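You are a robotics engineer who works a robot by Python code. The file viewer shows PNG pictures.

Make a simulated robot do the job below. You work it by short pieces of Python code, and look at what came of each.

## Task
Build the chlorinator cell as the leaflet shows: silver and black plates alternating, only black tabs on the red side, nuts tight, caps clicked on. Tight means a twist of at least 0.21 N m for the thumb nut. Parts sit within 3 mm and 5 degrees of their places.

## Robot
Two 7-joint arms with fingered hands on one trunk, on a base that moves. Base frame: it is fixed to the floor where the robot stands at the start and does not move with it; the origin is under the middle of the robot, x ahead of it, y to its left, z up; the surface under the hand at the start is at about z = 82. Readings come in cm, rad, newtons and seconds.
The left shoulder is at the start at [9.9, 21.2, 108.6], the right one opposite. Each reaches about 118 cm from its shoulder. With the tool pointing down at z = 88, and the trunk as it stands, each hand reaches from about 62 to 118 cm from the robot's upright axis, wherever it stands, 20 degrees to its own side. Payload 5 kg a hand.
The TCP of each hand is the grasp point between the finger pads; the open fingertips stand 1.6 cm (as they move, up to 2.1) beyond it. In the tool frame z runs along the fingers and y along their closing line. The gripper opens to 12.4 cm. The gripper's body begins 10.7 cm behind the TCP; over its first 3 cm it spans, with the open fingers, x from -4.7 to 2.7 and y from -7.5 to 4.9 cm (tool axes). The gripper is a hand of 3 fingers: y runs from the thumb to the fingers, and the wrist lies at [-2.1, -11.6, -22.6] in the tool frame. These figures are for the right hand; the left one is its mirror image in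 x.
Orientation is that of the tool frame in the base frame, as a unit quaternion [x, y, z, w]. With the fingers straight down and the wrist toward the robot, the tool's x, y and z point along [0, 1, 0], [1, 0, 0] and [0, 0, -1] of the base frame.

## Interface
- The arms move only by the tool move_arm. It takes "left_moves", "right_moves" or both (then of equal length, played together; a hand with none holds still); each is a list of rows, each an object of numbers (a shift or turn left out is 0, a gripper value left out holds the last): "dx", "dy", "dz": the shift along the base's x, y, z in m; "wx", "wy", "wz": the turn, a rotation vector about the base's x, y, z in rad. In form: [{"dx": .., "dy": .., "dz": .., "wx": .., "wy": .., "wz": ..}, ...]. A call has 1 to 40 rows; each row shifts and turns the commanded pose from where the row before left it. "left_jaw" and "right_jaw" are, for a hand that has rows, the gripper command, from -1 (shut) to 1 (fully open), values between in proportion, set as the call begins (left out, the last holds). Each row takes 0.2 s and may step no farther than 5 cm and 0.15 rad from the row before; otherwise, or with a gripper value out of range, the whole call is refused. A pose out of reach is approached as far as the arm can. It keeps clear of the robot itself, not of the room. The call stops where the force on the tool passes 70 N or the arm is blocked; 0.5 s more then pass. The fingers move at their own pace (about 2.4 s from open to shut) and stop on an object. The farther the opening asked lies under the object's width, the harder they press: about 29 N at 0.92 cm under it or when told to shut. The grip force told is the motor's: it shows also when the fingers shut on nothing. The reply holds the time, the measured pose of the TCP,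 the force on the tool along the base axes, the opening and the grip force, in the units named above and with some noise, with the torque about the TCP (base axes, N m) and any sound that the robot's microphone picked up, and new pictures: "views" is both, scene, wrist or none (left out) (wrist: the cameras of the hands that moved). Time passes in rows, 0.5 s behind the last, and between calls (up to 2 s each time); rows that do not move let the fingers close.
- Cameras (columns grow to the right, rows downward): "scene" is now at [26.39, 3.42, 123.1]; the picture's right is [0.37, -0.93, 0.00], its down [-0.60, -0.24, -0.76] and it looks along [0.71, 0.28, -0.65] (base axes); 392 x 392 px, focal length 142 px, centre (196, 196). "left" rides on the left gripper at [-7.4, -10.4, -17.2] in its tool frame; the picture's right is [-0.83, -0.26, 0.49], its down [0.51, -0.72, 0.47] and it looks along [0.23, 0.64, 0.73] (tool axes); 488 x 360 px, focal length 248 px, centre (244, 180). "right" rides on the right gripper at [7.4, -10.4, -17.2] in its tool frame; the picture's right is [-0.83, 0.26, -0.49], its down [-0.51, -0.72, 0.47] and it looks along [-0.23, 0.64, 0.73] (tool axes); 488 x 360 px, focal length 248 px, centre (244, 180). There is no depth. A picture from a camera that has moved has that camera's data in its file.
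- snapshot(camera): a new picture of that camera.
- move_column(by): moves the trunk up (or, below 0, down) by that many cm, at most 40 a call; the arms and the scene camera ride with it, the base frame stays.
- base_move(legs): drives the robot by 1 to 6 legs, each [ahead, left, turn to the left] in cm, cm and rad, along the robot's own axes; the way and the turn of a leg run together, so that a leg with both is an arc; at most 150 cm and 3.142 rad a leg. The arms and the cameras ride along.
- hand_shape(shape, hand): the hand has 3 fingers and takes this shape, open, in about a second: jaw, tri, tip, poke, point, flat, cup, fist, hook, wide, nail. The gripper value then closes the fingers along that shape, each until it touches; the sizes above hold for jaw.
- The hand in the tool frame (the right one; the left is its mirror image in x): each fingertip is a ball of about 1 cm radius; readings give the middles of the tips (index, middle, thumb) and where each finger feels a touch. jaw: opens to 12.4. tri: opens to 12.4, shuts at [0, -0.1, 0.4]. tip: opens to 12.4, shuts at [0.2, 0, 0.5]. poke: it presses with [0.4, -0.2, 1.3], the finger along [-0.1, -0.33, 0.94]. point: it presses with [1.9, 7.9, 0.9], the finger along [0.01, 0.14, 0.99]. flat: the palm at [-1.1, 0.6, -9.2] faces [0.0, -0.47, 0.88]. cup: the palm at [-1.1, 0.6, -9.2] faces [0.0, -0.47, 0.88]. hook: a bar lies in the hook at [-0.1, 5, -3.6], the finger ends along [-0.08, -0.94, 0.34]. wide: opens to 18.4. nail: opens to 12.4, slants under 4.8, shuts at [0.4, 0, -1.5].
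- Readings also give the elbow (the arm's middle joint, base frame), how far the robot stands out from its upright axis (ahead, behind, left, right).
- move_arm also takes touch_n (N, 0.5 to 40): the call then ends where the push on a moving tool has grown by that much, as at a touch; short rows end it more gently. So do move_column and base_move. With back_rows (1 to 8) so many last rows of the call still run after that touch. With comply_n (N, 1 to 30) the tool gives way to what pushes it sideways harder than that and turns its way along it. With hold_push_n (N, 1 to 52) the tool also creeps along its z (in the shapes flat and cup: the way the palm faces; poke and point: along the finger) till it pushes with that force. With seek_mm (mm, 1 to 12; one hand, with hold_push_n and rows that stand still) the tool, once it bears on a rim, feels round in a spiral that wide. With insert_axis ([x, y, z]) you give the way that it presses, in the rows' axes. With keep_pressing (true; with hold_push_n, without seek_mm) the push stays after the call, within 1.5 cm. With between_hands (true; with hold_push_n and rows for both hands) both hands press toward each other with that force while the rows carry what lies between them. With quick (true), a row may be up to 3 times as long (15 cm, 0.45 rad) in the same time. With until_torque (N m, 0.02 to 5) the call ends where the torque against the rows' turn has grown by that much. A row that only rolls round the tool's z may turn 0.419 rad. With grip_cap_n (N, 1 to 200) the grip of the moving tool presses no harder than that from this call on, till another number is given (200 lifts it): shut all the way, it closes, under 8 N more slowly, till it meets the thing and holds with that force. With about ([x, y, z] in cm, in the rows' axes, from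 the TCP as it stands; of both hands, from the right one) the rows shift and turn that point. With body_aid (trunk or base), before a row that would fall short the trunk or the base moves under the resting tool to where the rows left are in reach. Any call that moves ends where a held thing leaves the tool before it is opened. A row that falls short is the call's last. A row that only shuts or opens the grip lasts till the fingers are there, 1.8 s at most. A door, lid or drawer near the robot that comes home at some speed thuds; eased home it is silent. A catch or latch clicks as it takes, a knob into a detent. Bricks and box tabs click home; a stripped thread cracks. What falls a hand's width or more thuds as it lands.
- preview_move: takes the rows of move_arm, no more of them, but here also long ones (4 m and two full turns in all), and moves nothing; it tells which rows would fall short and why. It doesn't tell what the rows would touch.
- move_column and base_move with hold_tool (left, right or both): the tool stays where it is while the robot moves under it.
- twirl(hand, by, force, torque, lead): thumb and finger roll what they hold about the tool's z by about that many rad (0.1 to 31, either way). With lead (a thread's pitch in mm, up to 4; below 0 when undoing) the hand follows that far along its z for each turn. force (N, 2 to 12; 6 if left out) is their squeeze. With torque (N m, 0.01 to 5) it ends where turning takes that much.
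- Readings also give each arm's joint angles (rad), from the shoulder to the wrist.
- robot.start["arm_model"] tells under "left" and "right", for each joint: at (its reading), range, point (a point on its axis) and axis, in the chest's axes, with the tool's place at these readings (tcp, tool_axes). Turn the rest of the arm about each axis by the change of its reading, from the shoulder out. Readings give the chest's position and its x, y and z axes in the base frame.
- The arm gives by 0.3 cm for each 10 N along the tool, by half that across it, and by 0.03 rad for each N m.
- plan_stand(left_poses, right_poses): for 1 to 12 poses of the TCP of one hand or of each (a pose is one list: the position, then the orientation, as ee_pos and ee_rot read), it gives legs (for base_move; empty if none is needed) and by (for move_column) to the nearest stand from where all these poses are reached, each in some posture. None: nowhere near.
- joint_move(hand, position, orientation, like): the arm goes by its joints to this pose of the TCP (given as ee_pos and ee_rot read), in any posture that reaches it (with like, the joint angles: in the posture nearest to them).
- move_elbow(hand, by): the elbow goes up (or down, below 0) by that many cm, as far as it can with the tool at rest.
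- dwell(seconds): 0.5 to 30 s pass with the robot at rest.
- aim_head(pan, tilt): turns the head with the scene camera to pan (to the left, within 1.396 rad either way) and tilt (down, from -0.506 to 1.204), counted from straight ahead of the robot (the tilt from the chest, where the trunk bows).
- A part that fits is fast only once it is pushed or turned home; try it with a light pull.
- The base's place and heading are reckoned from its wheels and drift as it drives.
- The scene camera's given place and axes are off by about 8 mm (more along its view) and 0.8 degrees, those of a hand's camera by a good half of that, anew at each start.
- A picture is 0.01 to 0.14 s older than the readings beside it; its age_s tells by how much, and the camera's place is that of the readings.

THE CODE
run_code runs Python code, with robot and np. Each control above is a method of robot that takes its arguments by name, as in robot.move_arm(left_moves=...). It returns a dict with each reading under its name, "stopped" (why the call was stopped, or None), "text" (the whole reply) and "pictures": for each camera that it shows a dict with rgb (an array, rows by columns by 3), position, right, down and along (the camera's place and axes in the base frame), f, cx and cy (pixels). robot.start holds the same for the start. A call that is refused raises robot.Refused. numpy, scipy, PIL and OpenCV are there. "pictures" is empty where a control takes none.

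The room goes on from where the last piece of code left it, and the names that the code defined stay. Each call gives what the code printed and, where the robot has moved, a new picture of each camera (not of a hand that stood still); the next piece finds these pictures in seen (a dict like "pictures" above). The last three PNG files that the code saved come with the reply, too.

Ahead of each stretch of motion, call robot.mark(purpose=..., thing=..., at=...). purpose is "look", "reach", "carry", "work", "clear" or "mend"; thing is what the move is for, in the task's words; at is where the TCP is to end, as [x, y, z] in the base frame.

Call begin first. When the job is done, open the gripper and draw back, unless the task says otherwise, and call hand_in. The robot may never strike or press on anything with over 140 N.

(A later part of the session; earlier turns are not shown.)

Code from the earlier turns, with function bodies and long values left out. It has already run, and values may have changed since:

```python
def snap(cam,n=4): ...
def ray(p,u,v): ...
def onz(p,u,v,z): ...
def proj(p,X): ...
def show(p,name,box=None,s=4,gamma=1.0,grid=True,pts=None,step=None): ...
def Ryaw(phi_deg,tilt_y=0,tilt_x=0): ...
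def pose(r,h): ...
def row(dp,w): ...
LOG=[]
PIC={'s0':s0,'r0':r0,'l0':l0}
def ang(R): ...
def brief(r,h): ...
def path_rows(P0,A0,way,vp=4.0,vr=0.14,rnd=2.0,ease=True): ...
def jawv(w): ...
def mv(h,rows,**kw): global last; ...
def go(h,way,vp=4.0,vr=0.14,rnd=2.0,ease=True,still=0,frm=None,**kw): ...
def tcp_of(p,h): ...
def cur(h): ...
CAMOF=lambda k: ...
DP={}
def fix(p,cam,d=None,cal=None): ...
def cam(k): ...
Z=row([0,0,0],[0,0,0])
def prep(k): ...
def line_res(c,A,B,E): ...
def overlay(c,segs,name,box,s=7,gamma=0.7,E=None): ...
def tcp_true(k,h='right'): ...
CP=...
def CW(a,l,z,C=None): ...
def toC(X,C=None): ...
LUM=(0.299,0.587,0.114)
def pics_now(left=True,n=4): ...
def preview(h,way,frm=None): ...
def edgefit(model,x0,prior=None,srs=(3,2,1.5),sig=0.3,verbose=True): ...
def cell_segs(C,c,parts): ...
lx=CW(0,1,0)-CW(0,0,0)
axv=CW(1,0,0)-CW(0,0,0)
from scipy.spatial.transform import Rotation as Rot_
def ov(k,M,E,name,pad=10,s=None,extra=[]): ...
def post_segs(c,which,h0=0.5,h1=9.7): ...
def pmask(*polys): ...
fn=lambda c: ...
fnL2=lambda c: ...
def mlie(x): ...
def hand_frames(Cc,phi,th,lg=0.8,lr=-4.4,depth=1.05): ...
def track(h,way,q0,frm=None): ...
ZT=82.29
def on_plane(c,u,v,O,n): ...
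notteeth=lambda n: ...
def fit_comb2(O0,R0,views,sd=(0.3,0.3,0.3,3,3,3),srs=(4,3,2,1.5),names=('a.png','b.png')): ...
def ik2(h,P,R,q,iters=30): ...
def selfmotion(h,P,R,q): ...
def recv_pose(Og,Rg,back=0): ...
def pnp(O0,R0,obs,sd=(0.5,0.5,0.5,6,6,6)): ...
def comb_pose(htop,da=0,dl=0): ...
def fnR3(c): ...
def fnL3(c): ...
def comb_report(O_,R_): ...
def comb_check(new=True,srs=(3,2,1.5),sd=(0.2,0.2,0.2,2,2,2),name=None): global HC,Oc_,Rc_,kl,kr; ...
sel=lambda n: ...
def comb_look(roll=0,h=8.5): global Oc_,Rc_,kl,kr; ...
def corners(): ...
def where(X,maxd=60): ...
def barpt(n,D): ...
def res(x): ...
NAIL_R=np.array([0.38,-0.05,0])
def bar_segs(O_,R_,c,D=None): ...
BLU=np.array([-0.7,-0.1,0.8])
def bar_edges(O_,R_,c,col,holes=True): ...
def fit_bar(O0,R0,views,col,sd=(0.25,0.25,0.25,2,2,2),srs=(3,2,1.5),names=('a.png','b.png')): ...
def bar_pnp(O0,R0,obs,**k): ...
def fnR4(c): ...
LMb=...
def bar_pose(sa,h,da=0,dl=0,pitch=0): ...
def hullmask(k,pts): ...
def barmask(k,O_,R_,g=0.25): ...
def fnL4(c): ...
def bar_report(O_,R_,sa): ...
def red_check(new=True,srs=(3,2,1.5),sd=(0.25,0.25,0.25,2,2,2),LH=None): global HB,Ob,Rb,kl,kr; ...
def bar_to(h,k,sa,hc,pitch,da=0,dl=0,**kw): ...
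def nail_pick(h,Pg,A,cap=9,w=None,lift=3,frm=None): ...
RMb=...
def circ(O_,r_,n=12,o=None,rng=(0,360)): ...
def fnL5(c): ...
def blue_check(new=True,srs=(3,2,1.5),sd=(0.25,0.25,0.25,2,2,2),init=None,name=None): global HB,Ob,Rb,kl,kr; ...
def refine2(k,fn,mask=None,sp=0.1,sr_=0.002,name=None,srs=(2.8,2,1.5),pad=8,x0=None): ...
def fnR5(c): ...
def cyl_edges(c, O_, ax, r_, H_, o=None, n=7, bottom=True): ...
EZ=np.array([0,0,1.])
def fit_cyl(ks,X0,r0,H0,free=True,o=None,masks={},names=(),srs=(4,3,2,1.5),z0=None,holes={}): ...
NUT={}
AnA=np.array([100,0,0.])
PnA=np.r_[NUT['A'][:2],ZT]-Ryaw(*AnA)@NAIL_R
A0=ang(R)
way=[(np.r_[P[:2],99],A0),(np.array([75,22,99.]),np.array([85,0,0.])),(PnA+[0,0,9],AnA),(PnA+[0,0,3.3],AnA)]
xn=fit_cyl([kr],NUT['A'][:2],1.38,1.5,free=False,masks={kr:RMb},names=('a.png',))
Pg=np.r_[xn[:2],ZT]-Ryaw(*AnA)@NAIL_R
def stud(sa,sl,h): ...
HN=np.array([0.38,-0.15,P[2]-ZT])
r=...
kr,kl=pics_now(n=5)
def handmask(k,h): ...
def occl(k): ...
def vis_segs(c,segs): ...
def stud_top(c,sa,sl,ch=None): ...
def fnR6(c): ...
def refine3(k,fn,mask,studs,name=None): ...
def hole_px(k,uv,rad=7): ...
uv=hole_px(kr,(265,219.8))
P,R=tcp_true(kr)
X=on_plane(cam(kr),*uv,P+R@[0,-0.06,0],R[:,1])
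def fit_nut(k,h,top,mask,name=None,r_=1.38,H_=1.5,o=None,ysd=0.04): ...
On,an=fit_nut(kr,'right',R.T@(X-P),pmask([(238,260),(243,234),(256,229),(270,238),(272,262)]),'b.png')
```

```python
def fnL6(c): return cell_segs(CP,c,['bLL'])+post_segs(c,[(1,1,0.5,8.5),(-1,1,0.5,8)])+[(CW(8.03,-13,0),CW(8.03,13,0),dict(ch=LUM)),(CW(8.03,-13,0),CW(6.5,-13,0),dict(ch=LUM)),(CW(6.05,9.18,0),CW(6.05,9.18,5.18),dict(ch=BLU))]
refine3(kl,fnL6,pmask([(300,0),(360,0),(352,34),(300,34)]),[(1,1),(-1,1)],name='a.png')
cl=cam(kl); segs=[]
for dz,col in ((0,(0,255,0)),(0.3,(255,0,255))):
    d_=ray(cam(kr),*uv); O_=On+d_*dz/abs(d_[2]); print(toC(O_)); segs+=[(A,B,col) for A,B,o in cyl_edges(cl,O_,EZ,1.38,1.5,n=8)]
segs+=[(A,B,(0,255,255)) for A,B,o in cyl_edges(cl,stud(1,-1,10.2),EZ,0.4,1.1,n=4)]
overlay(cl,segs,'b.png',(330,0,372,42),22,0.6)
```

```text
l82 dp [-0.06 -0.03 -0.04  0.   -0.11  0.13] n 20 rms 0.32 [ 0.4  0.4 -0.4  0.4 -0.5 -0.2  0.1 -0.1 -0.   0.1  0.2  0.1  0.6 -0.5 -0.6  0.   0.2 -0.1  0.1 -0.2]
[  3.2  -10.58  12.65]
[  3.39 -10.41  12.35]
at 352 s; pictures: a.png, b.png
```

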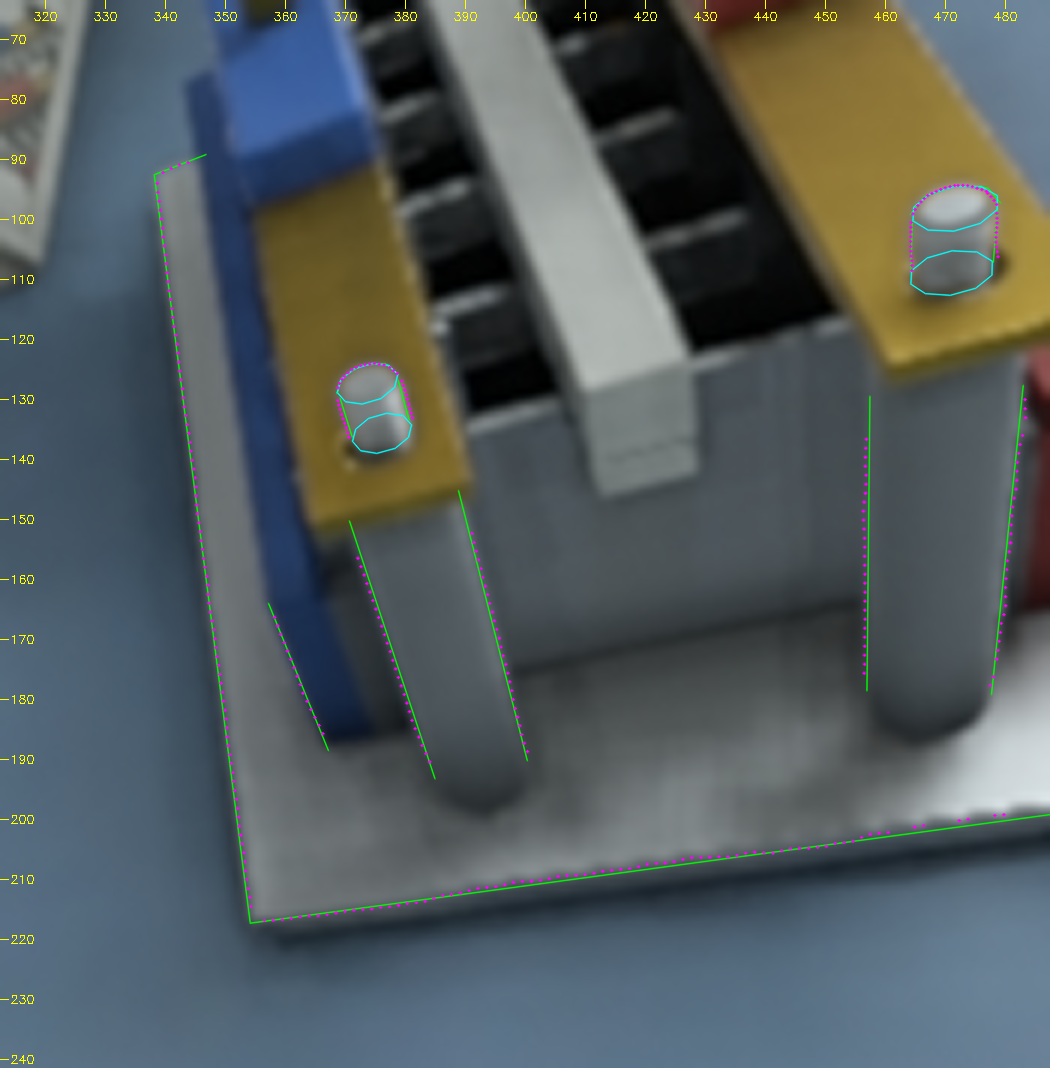

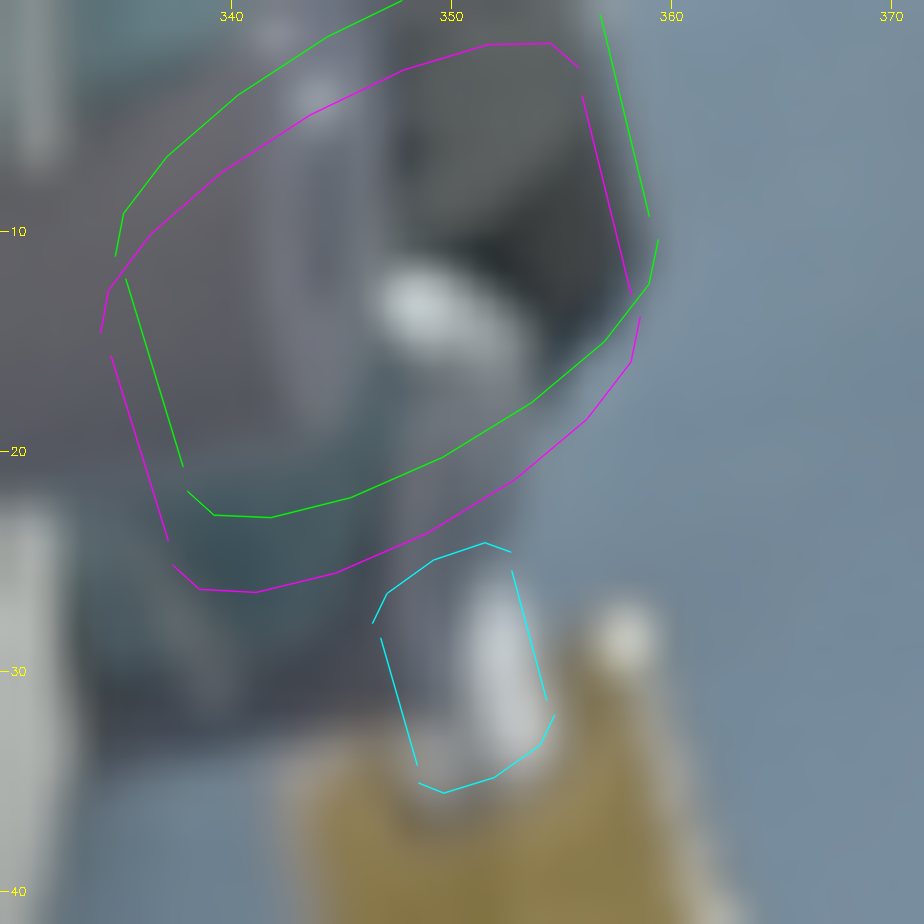

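```python
HNr=R.T@(On-P); print(HNr)
d=stud(1,-1,0)-On; d[2]=0
rows=[row(d*0.7+[0,0,-0.3],[0,0,0]),row(d*0.3+[0,0,-0.35],[0,0,0]),row([0,0,-0.25],[0,0,0]),Z,Z]
r=mv('right',rows)
def nut_state(h,sa,sl,HN_,fn,mask,studs,name='a.png'):
    global kr,kl,uv
    kr,kl=pics_now(n=4); k=kr if h=='right' else kl
    refine3(k,fn,mask,studs); P,R=tcp_true(k,h); O_=P+R@HN_; uv=hole_px(k,proj(cam(k),O_+[0,0,1.5]))
    print('nut bottom vs stud',toC(O_)-[sa*3.4,sl*10.6,0],'hole px',uv,'pred',proj(cam(k),O_+[0,0,1.5]))
    q=uv.astype(int); overlay(cam(k),[(A,B,(0,255,255)) for z_ in (10.15,11.3) for A,B,o in circ(stud(sa,sl,z_),0.4,10)],name,(q[0]-45,q[1]-40,q[0]+45,q[1]+45),10,0.55); return O_
RMn=RMb|pmask([(238,200),(285,200),(285,245),(238,245)])
O_=nut_state('right',1,-1,HNr,fnR6,RMn,[(-1,-1)])
```

```text
[ 0.38 -0.1  -1.14]
t=353.1 right P=[70.95 34.45 93.66] ang=[100.21  -0.09   0.24] F=[ 0.4 -0.5  0.1] T=[-0.01 -0.01 -0.03] open=2.4 grip=6.1 stop=None
   > right joints allow a turn about the tool's z of: [2.793, -1.047]
r92 dp [-0.06 -0.06  0.26  0.02  0.07 -0.08] n 15 rms 0.31 [-0.3  0.1  0.4 -0.2  0.3  0.1 -0.  -0.2 -0.1  0.3  0.   0.   0.5  0.4 -0.7]
nut bottom vs stud [ 0.11  0.07 11.76] hole px [265.23 219.65] pred [265.71 220.51]
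at 353 s; pictures: scene, right, a.png
```

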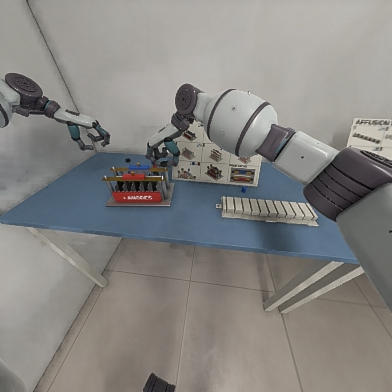

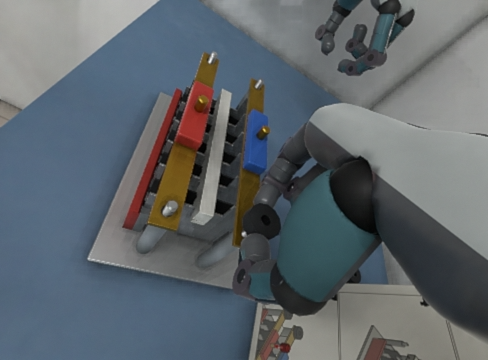

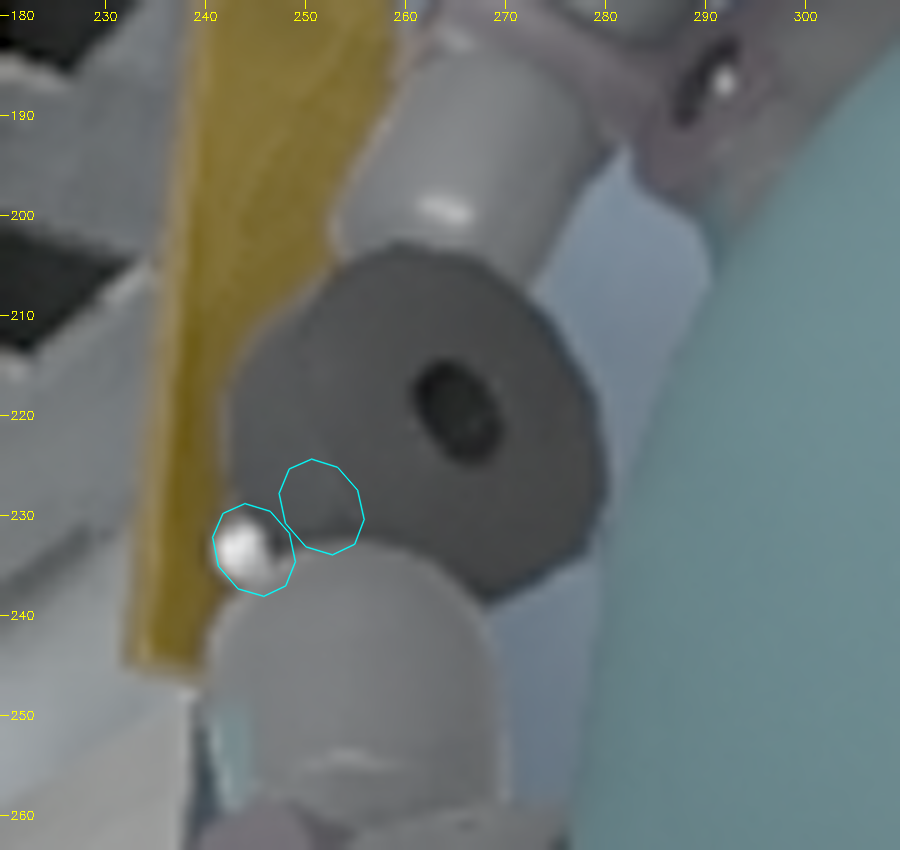

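```python
d=-axv*0.09-lx*0.08
r=mv('right',[row(d+[0,0,-0.1],[0,0,0])]+[row([0,0,-0.15],[0,0,0])]*10,touch_n=3); print(r.get('right_touch'))
O_=nut_state('right',1,-1,HNr,fnR6,RMn,[(-1,-1)]); show(PIC[kl],'b.png',(325,0,385,55),15,0.6)
```

```text
t=355.2 right P=[70.67 34.07 93.13] ang=[100.21  -0.1    0.12] F=[-0.6  0.3  0.2] T=[ 0.02  0.03 -0.01] open=2.4 grip=5.9 stop=stopped in row 8 (right hand): the force on the tool changed by as much as was asked; the commanded pose now lies on the row's line, as far along as the tool got
   > right joints allow a turn about the tool's z of: [2.793, -1.047]
   > stopped in row 8 (right hand): the force on the tool changed by as much as was asked; the commanded pose now lies on the row's line, as far along as the tool got
[[0.44, 1.41, -1.54], None, [0.31, -1.48, -1.75]]
r93 dp [ 0.   -0.15  0.13  0.04  0.18 -0.04] n 15 rms 0.35 [-0.3  0.1  0.4 -0.4  0.2  0.1  0.7 -0.2 -0.1  0.1  0.1  0.   0.4  0.4 -0.7]
nut bottom vs stud [-0.02 -0.13 11.01] hole px [265.07 219.66] pred [265.71 220.47]
at 355 s; pictures: scene, right, a.png, b.png
```

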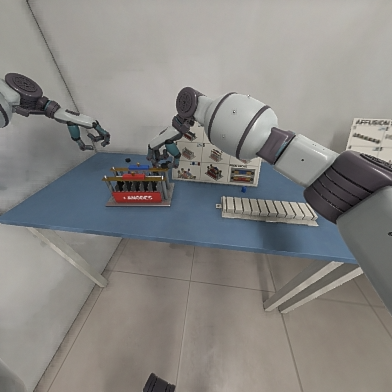

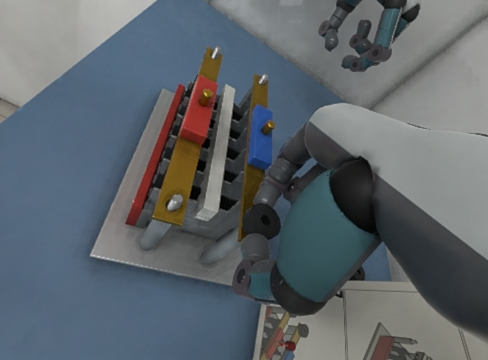

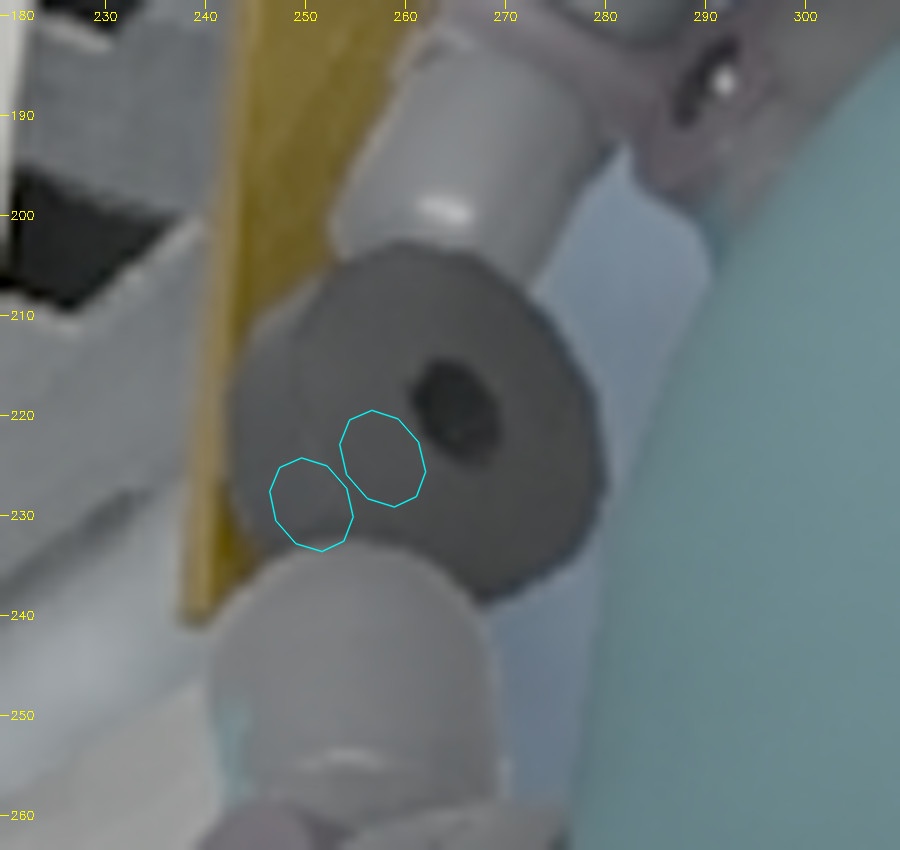

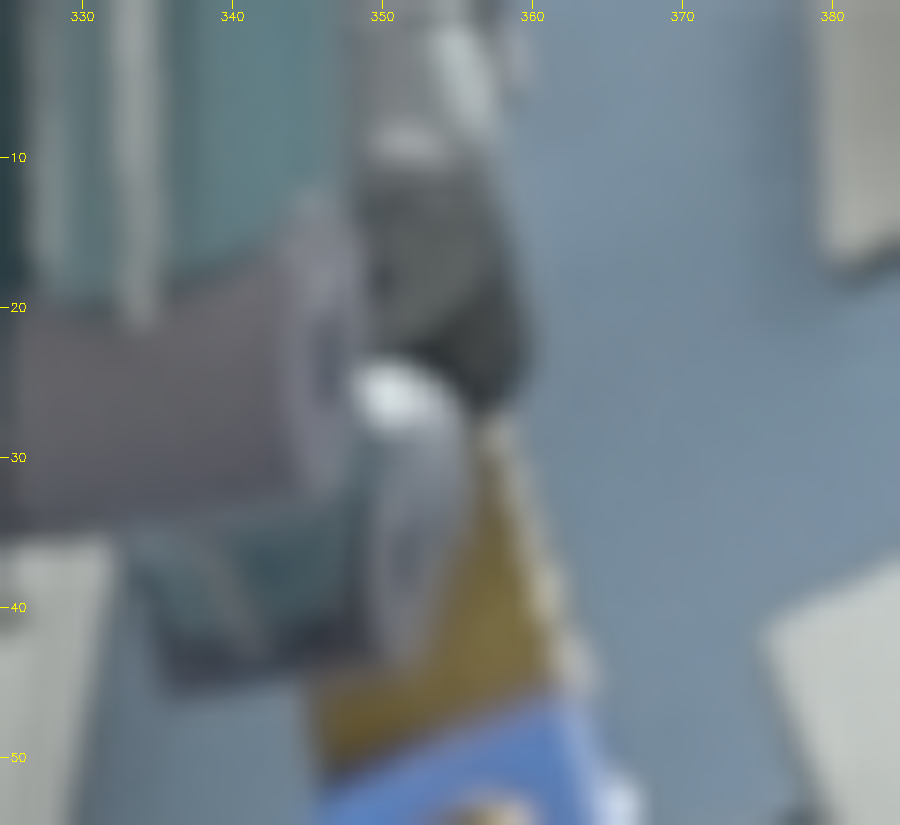

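```python
P,R=cur('right'); robot.mark(purpose='work',thing='thumb nut',at=[float(v_) for v_ in P-[0,0,0.8]])
r=robot.twirl(hand='right',by=6.3,force=6,torque=0.26,lead=1.5); last=r; brief(r,'right'); print(r['text'][-700:]); print({k:v_ for k,v_ in r.items() if not k.startswith(('left','right','text','pictures'))})
O_=nut_state('right',1,-1,HNr,fnR6,RMn,[(-1,-1)]); show(PIC[kl],'b.png',(325,0,385,55),15,0.6)
def nut_h(k,sa,sl):
    hs=np.arange(10,14,0.01); d_=[np.linalg.norm(proj(cam(k),stud(sa,sl,h))-uv) for h in hs]; i=np.argmin(d_); print('nut top h %.2f (miss %.1f px)'%(hs[i],d_[i])); return hs[i]
nut_h(kr,1,-1)
```

```text
t=379.6 right P=[70.8  34.29 92.79] ang=[100.21  -0.09   0.24] F=[0.1 0.  0.2] T=[0.   0.   0.02] open=3.1 grip=0.0 stop=None
   > fingers rolled: 6.266
   > strokes: 12
ght_ee_pos: [70.8, 34.29, 92.79]
right_ee_rot: [-0.089, 0.996, -0.002, 0.001]
right_contact_force: [0.1, 0.0, 0.2]
right_torque: [0.0, 0.0, 0.02]
right_opening: 3.1
right_finger_force: 0.0
right_shape: nail
right_fingertips: [[0.98, 2.49, -1.49], [-1.34, -0.42, -6.05], [-0.15, -2.49, -1.7]]
right_joint angles: [2.14, -0.024, -1.33, 1.237, 1.747, -1.216, -0.532]
right_elbow: [57.69, -16.56, 106.88]
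trunk travel left (down, up): [-27.7, 28.7]
robot x, y, heading: [0.03, 0.29, -0.0]
stands out: [81.1, 29.7, 87.8, 28.0]
chest position: [8.3, -0.08, 110.01]
chest axes: [[0.8082, 0.0, -0.5889], [0.0, 1.0, 0.0], [0.5889, 0.0, 0.8082]]
head pan, tilt: [0.379, 0.709]
fingers rolled: 6.266
strokes: 12
{'stopped': None, 't': 379.6, 'trunk travel left (down, up)': [-27.7, 28.7], 'robot x, y, heading': [0.03, 0.29, -0.0], 'stands out': [81.1, 29.7, 87.8, 28.0], 'chest position': [8.3, -0.08, 110.01], 'chest axes': [[0.8082, 0.0, -0.5889], [0.0, 1.0, 0.0], [0.5889, 0.0, 0.8082]], 'head pan, tilt': [0.379, 0.709], 'fingers rolled': 6.266, 'strokes': 12}
r94 dp [-0.03 -0.06  0.08 -0.04  0.22 -0.04] n 15 rms 0.31 [-0.3  0.   0.2 -0.6  0.2  0.   0.5 -0.1 -0.1  0.   0.1  0.   0.3  0.4 -0.6]
nut bottom vs stud [ 0.04 -0.11 10.82] hole px [264.66 219.57] pred [265.71 220.48]
nut top h 12.22 (miss 0.1 px)
at 380 s; pictures: scene, right, a.png, b.png
```

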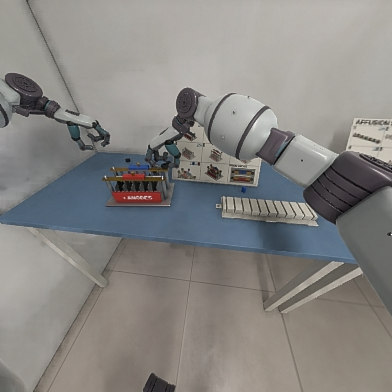

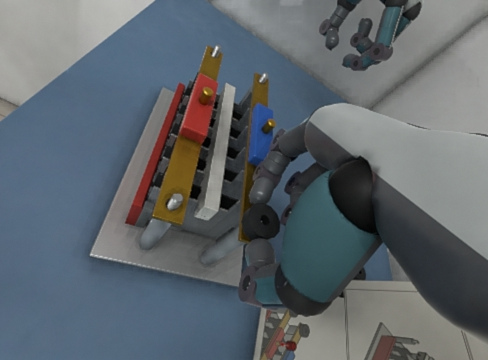

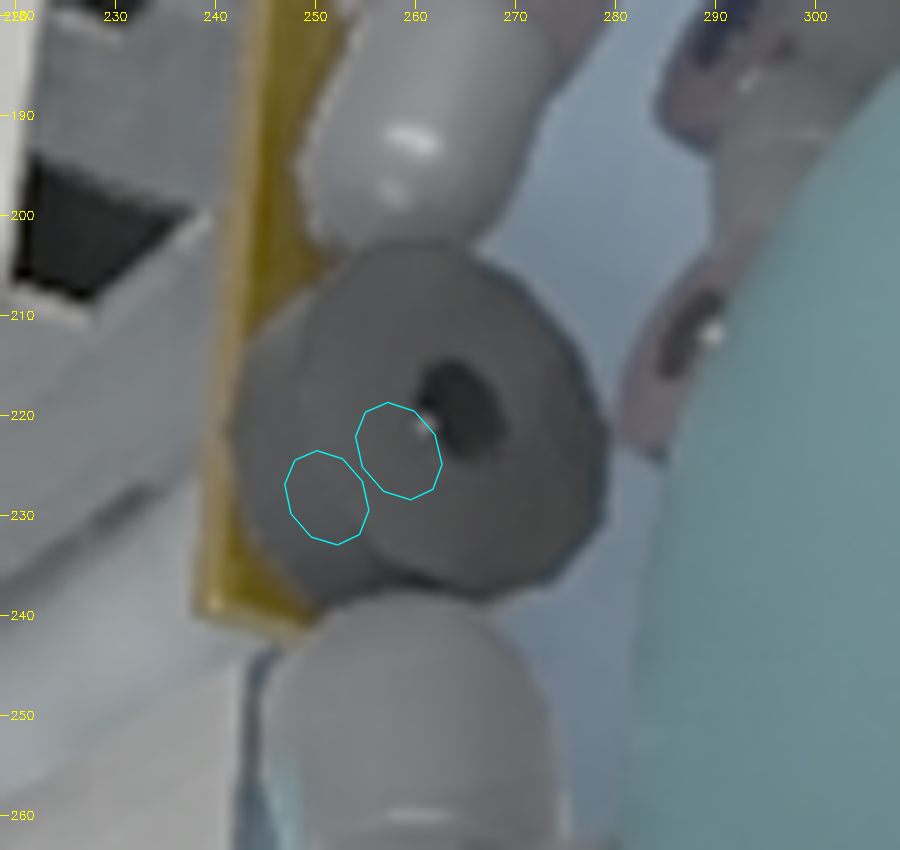

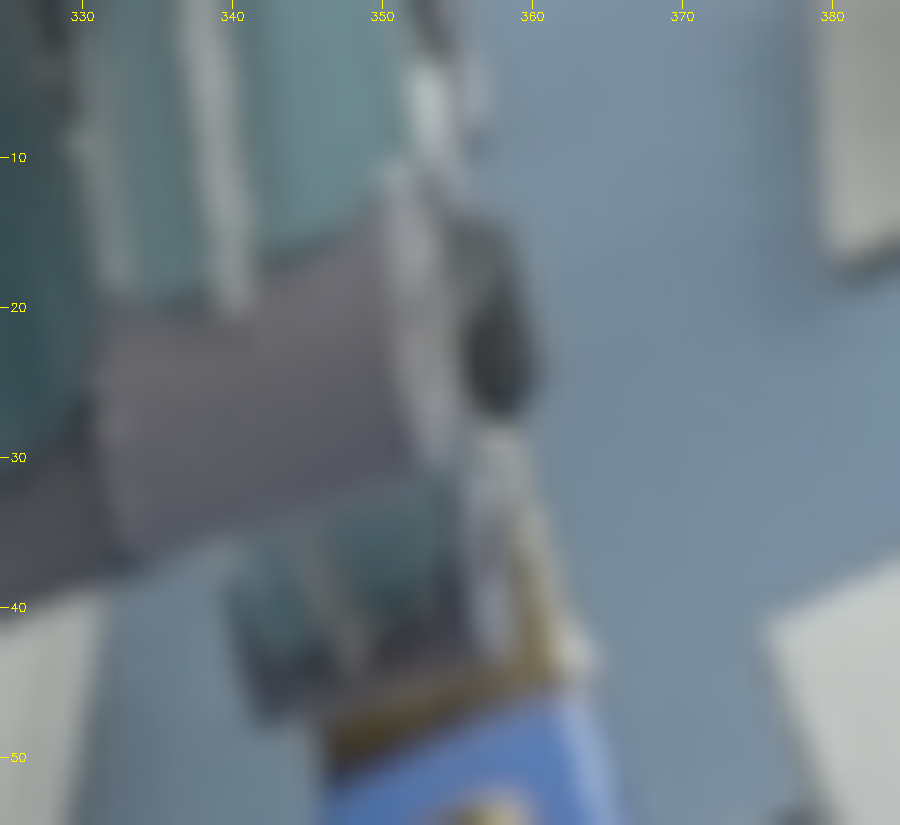

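```python
uv0=uv.copy(); uv=np.array([265.07,219.66]); nut_h('r93',1,-1); uv=uv0
def tw(h,by,lead,torque=0.27,force=6):
    global last
    r=robot.twirl(hand=h,by=by,force=force,torque=torque,lead=lead); last=r; brief(r,h); print('   ',r['text'].split('head pan')[1].split('\n',1)[-1].replace('\n',' | ')); return r
r=tw('right',15.5,1.5)
O_=nut_state('right',1,-1,HNr,fnR6,RMn,[(-1,-1)]); nut_h(kr,1,-1); show(PIC[kl],'b.png',(325,0,385,55),15,0.6)
```

```text
nut top h 12.38 (miss 0.1 px)
t=445.7 right P=[70.66 33.85 92.35] ang=[ 8.92  0.06 -0.25] F=[ 0.2  0.1 -0.1] T=[ 0.02 -0.01 -0.02] open=3.41 grip=0.1 stop=the twist at the wrist rose to the torque asked for
   > fingers rolled: 13.579
   > strokes: 24
   > stopped: the twist at the wrist rose to the torque asked for
    fingers rolled: 13.579 | strokes: 24 | stopped: the twist at the wrist rose to the torque asked for
r95 dp [-0.18 -0.11 -0.1  -0.15 -0.21  0.08] n 10 rms 0.55 [-1.2 -0.3 -0.1  0.3 -0.9  0.1  0.5  0.4  0.4 -0.2]
nut bottom vs stud [-0.02  0.02 10.13] hole px [266.5  219.36] pred [265.78 220.43]
nut top h 11.74 (miss 0.5 px)
at 446 s; pictures: scene, right, a.png, b.png
```

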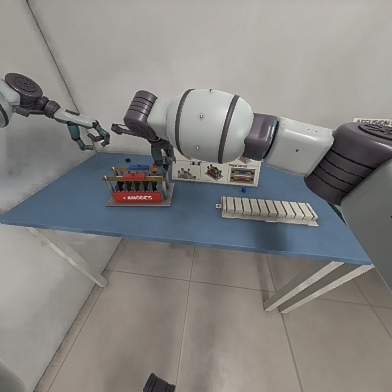

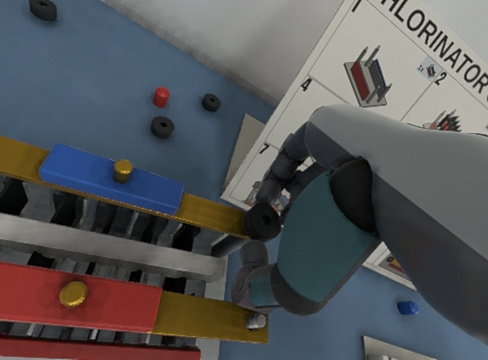

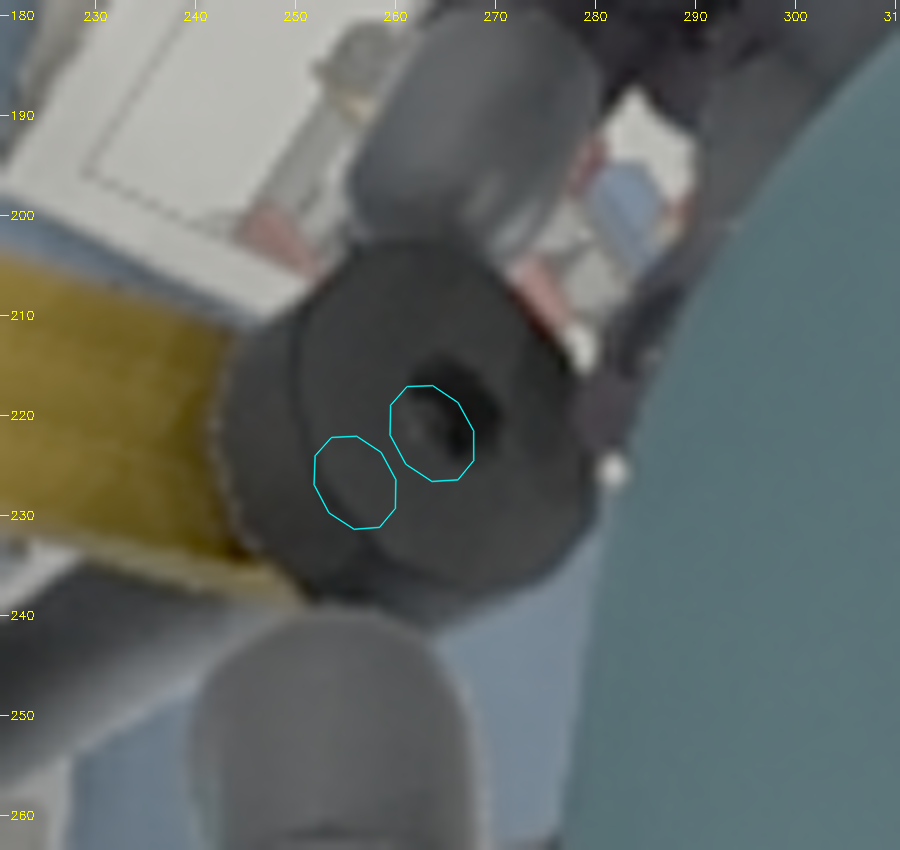

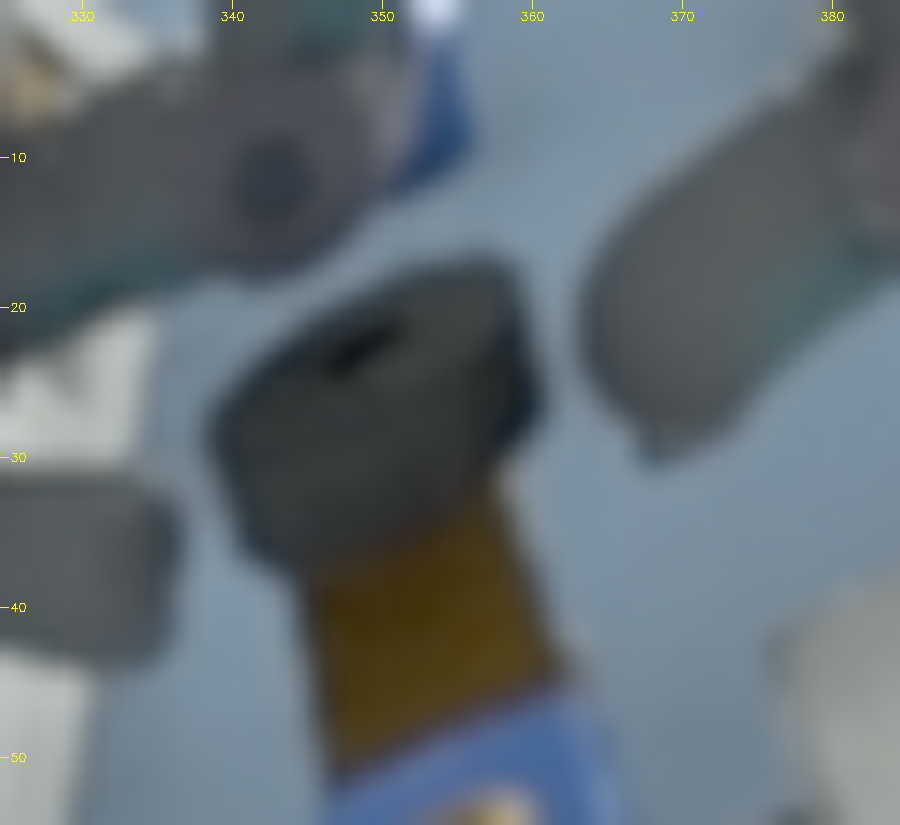

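```python
kr,kl=pics_now(n=4); print(kr,kl)
show(PIC[kr],'a.png',s=2); show(PIC[kl],'b.png',s=2)
sc=robot.snapshot(camera='scene')['pictures']['scene']; show(sc,'c.png',s=2.5)
print(last['left_joints'] if 'left_joints' in last else [k for k in last])
print(last['text'])
```

```text
r96 l87
['stopped', 'text', 't', 'left_ee_pos', 'left_ee_rot', 'left_contact_force', 'left_mean force', 'left_torque', 'left_opening', 'left_finger_force', 'left_shape', 'left_fingertips', 'left_joint angles', 'left_elbow', 'right_ee_pos', 'right_ee_rot', 'right_contact_force', 'right_mean force', 'right_torque', 'right_opening', 'right_finger_force', 'right_shape', 'right_fingertips', 'right_joint angles', 'right_elbow', 'trunk travel left (down, up)', 'robot x, y, heading', 'stands out', 'chest position', 'chest axes', 'head pan, tilt', 'fingers rolled', 'strokes', 'pictures']
t: 445.7
left_ee_pos: [68.92, 67.14, 96.93]
left_ee_rot: [0.921, 0.382, 0.031, 0.065]
left_contact_force: [0.7, -0.6, -0.1]
left_mean force: [-0.14, 0.1, -0.07]
left_torque: [0.03, -0.02, 0.02]
left_opening: 3.36
left_finger_force: 0.0
left_shape: nail
left_fingertips: [[-0.56, 2.58, -1.51], [1.27, -0.41, -5.72], [-0.31, -2.72, -1.54]]
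left_joint angles: [0.073, 1.716, 0.588, 1.325, 2.353, -1.183, -1.07]
left_elbow: [17.23, 68.24, 114.7]
right_ee_pos: [70.66, 33.85, 92.35]
right_ee_rot: [0.65, 0.76, 0.002, 0.001]
right_contact_force: [0.2, 0.1, -0.1]
right_mean force: [0.19, 0.08, 0.58]
right_torque: [0.02, -0.01, -0.02]
right_opening: 3.41
right_finger_force: 0.1
right_shape: nail
right_fingertips: [[0.44, 2.6, -1.5], [-1.27, -0.42, -5.75], [0.17, -2.81, -1.56]]
right_joint angles: [2.253, -0.07, -1.499, 1.527, 0.979, -1.55, 1.429]
right_elbow: [57.29, -14.21, 111.68]
trunk travel left (down, up): [-27.7, 28.7]
robot x, y, heading: [0.03, 0.29, -0.0]
stands out: [78.3, 29.7, 87.8, 28.2]
chest position: [8.29, -0.08, 110.02]
chest axes: [[0.8082, 0.0, -0.5888], [0.0, 1.0, 0.0], [0.5888, 0.0, 0.8082]]
head pan, tilt: [0.379, 0.709]
fingers rolled: 13.579
strokes: 24
stopped: the twist at the wrist rose to the torque asked for
at 446 s; pictures: a.png, b.png, c.png
```

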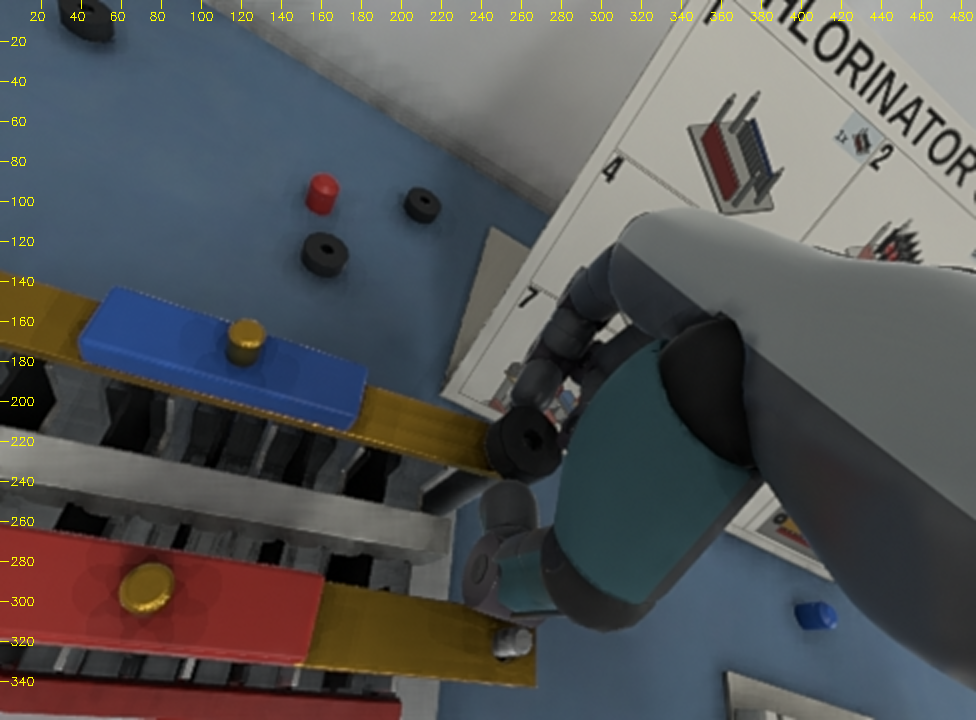

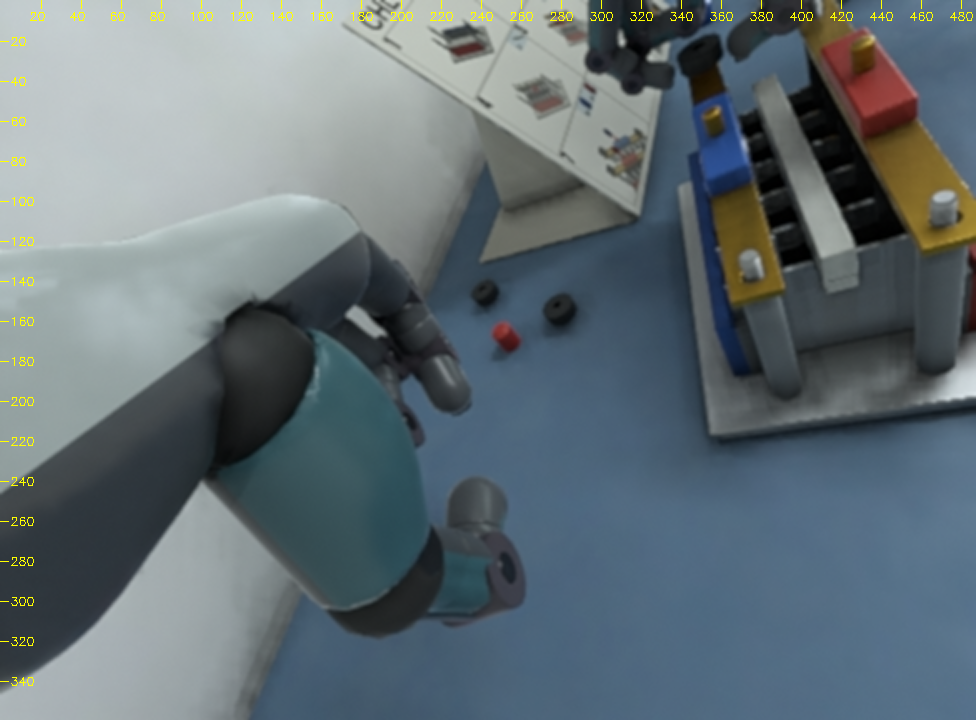

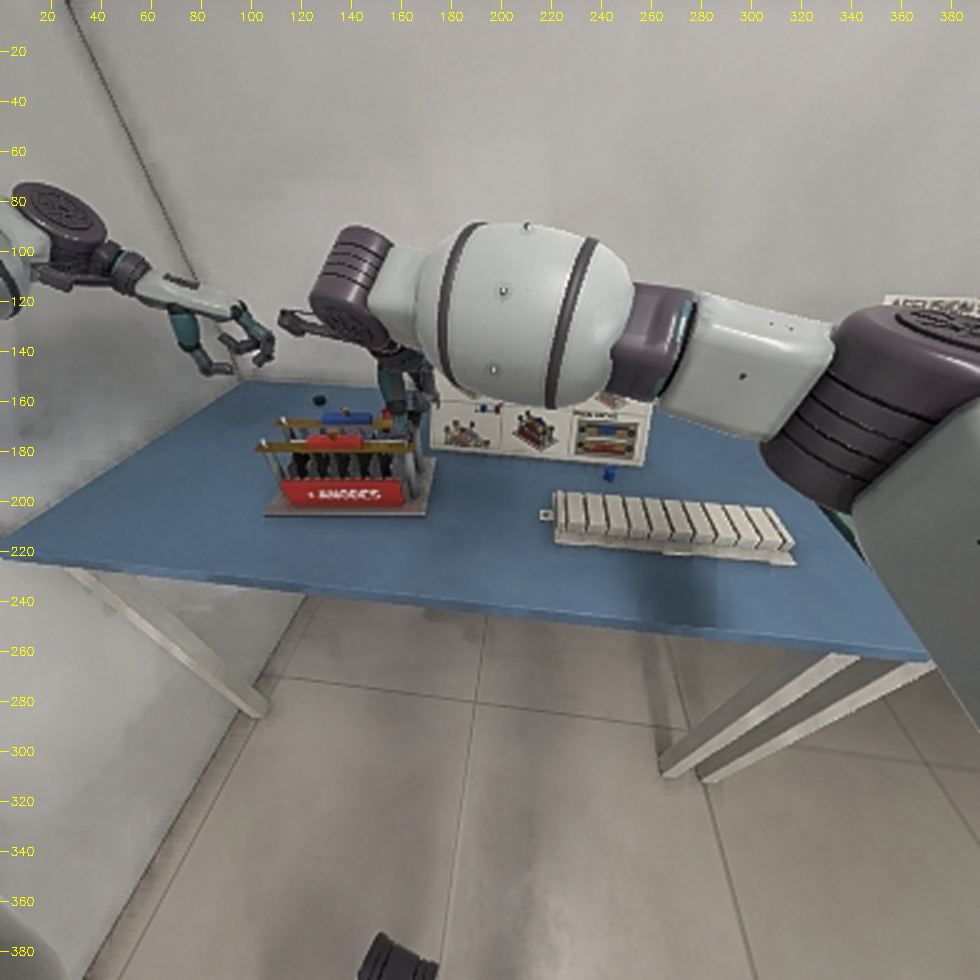

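```python
for h_,r in LOG[-6:]:
    if h_=='right': print(r['t'],r['right_ee_pos'],r['right_contact_force'],r['right_opening'],r['right_fingertips'],r['stopped'])
print({k:np.round(v,3) for k,v in DP.items() if k in ['r92','r93','r94','r95','r96']})
show(PIC[kr],'a.png',(210,170,310,350),s=6,gamma=0.6)
show(PIC[kl],'b.png',(285,0,420,80),s=8,gamma=0.6)
for k in ['r93','r94','r95']:
    print(k,tcp_of(PIC[k],'right')[0],tcp_true(k,'right')[0],ang(tcp_true(k,'right')[1]))
```

```text
344.3 [78.78, 13.91, 82.64] [-0.2, -0.4, -0.7] 3.72 [[0.41, 2.98, -1.38], [-1.25, -0.41, -5.68], [0.38, -2.82, -1.72]] None
346.0 [78.82, 14.02, 81.59] [0.1, 0.0, 0.8] 3.74 [[0.42, 2.86, -1.47], [-1.25, -0.41, -5.68], [0.38, -2.82, -1.72]] stopped in row 6 (right hand): the force on the tool changed by as much as was asked; the commanded pose now lies on the row's line, as far along as the tool got
348.1 [78.69, 13.97, 81.49] [-1.3, -0.5, 3.5] 2.44 [[0.49, 2.13, -1.49], [-1.39, -0.35, -6.93], [0.34, -2.38, -1.74]] None
352.0 [70.64, 34.28, 94.68] [0.3, 0.4, 0.4] 2.4 [[0.49, 2.13, -1.49], [-1.39, -0.35, -6.93], [0.28, -2.25, -1.7]] None
353.1 [70.95, 34.45, 93.66] [0.4, -0.5, 0.1] 2.4 [[0.49, 2.13, -1.49], [-1.39, -0.35, -6.93], [0.28, -2.25, -1.7]] None
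355.2 [70.67, 34.07, 93.13] [-0.6, 0.3, 0.2] 2.4 [[0.49, 2.13, -1.49], [-1.39, -0.35, -6.93], [0.28, -2.25, -1.7]] stopped in row 8 (right hand): the force on the tool changed by as much as was asked; the commanded pose now lies on the row's line, as far along as the tool got
{'r92': array([-0.06, -0.06,  0.26,  0.  ,  0.  , -0.  ]), 'r93': array([ 0.01, -0.15,  0.13,  0.  ,  0.  , -0.  ]), 'r94': array([-0.03, -0.06,  0.07, -0.  ,  0.  , -0.  ]), 'r95': array([-0.18, -0.1 , -0.1 , -0.  , -0.  ,  0.  ])}
r93 [70.84 34.26 92.93] [70.8  34.12 93.05] [100.08   0.13  -0.04]
r94 [70.93 34.24 92.82] [70.84 34.16 92.86] [100.1    0.16   0.01]
r95 [70.66 33.87 92.23] [70.55 33.74 92.18] [ 8.88 -0.15 -0.45]
at 446 s; pictures: a.png, b.png
```

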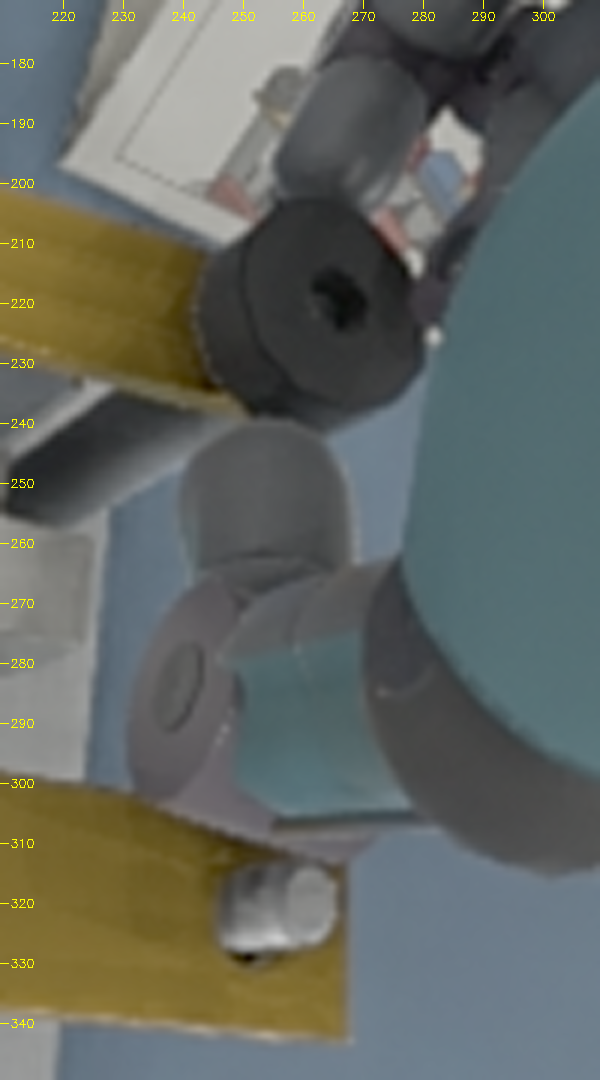

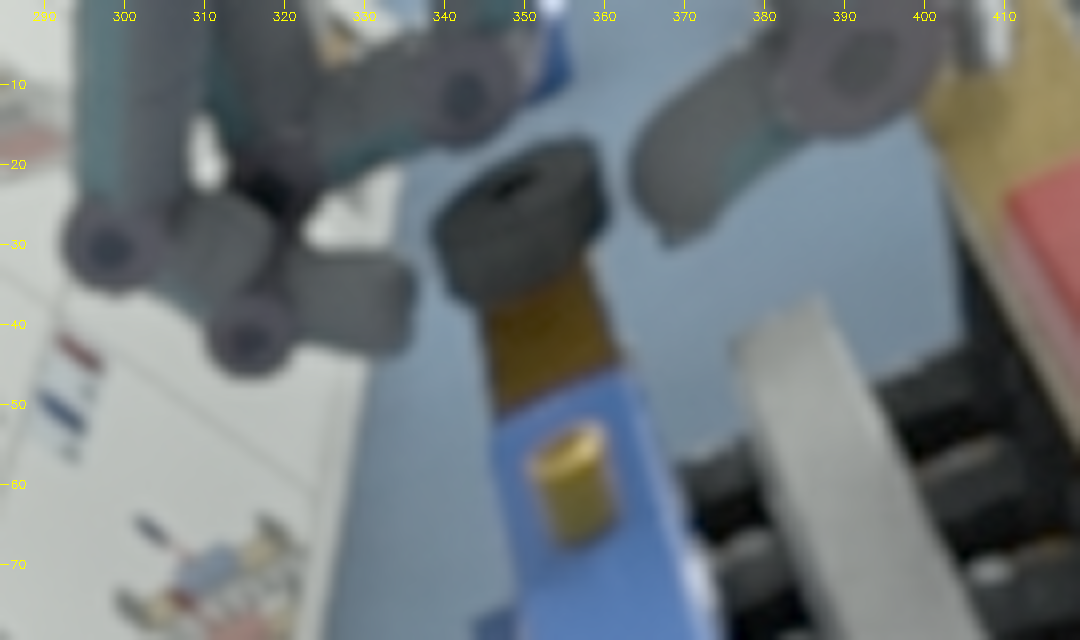

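```python
print([ (j['range']) for j in robot.start['arm_model']['right']['joints']] if 'joints' in robot.start['arm_model']['right'] else robot.start['arm_model']['right'])
P,R=cur('right'); print(P,ang(R))
robot.mark(purpose='work',thing='thumb nut on the far right stud',at=list(map(float,P+[0,0,0.45])))
r=mv('right',[row([0,0,0.25],[0,0,0]),row([0,0,0.2],[0,0,0])])
r=mv('right',[Z]*4,jaw=-1,grip_cap_n=25); print(r['right_fingertips'],r.get('right_touch'),r['right_mean force'])
P,R=pose(r,'right'); ft=np.array(r['right_fingertips']); mid=(ft[0]+ft[2])/2; ab=R@mid*[1,1,0]; print(ab,P+ab,stud(1,-1,11))
```

```text
{'at': [2.03226, 0.30962, -0.70145, 1.63625, 0.74246, -2.0101, 0.7751], 'range': [[-1.15192, 2.96706], [-0.40143, 2.56563], [-2.56563, 2.56563], [0.03491, 2.51327], [-2.86234, 2.86234], [-2.00713, 2.00713], [-3.00197, 3.00197]], 'point': [[2.0, -12.8, 0.0], [2.0, -21.17, 0.0], [14.24, -25.55, 6.09], [42.21, -33.54, 23.06], [42.13, -25.54, 35.24], [35.54, -6.52, 57.53], [40.8, -6.53, 55.93]], 'axis': [[0.0, -1.0, 0.0], [0.4452, 0.0, -0.8954], [0.8528, -0.3047, 0.424], [-0.4957, -0.7275, 0.4743], [-0.2194, 0.6333, 0.7421], [0.2028, -0.7145, 0.6696], [0.957, -0.0001, -0.2899]], 'slides': [False, False, False, False, False, False, False], 'tcp': [58.19, -4.39, 46.15], 'tool_axes': [[0.0001, 1.0, 0.0001], [0.8075, -0.0001, 0.5898], [0.5898, 0.0, -0.8075]]}
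[70.66 33.87 92.23] [ 8.81  0.03 -0.27]
t=446.4 right P=[70.64 33.88 92.81] ang=[ 8.92  0.06 -0.25] F=[0.8 1.1 0.8] T=[ 0.    0.02 -0.01] open=3.41 grip=0.0 stop=None
   > right joints allow a turn about the tool's z of: [1.222, -2.793]
t=448.3 right P=[70.6  33.87 92.73] ang=[ 8.92  0.06 -0.25] F=[-0.7  0.3  0.1] T=[ 0.   -0.05  0.09] open=2.27 grip=24.5 stop=None
   > right joints allow a turn about the tool's z of: [1.222, -2.793]
[[0.55, 1.97, -1.52], [-1.34, -0.4, -6.95], [0.13, -2.29, -1.65]] [[0.35, 1.49, -1.53], None, [0.39, -1.61, -1.72]] [0.22, 0.0, 0.17]
[-0.22  0.31  0.  ] [70.38 34.18 92.73] [70.41 34.08 94.18]
at 448 s; pictures: scene, right
```

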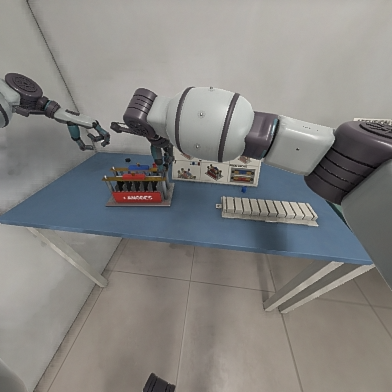

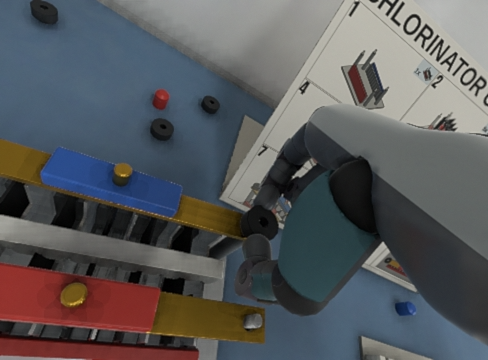

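```python
k0=snap('right',4); PIC['chk0']=k0
r=mv('right',[row([0,0,0],[0,0,-0.03])]*14,until_torque=0.17,about=[float(ab[0]),float(ab[1]),0.0]); print(r['right_fingertips'],r.get('right_touch'))
PIC['chk1']=snap('right',4)
show(PIC['chk0'],'a.png',(225,180,295,260),s=10,gamma=0.5); show(PIC['chk1'],'b.png',(225,180,295,260),s=10,gamma=0.5)
```

```text
t=453.2 right P=[70.39 33.72 92.63] ang=[-14.54   0.38  -0.44] F=[-0.7  0.5 -0.1] T=[ 0.02 -0.04  0.18] open=2.25 grip=25.0 stop=None
   > right joints allow a turn about the tool's z of: [0.873, -3.142]
[[0.58, 1.86, -1.47], [-1.3, -0.17, -7.1], [0.13, -2.29, -1.65]] [[0.48, 1.25, -1.56], None, [0.18, -1.5, -1.69]]
at 453 s; pictures: scene, right, a.png, b.png
```

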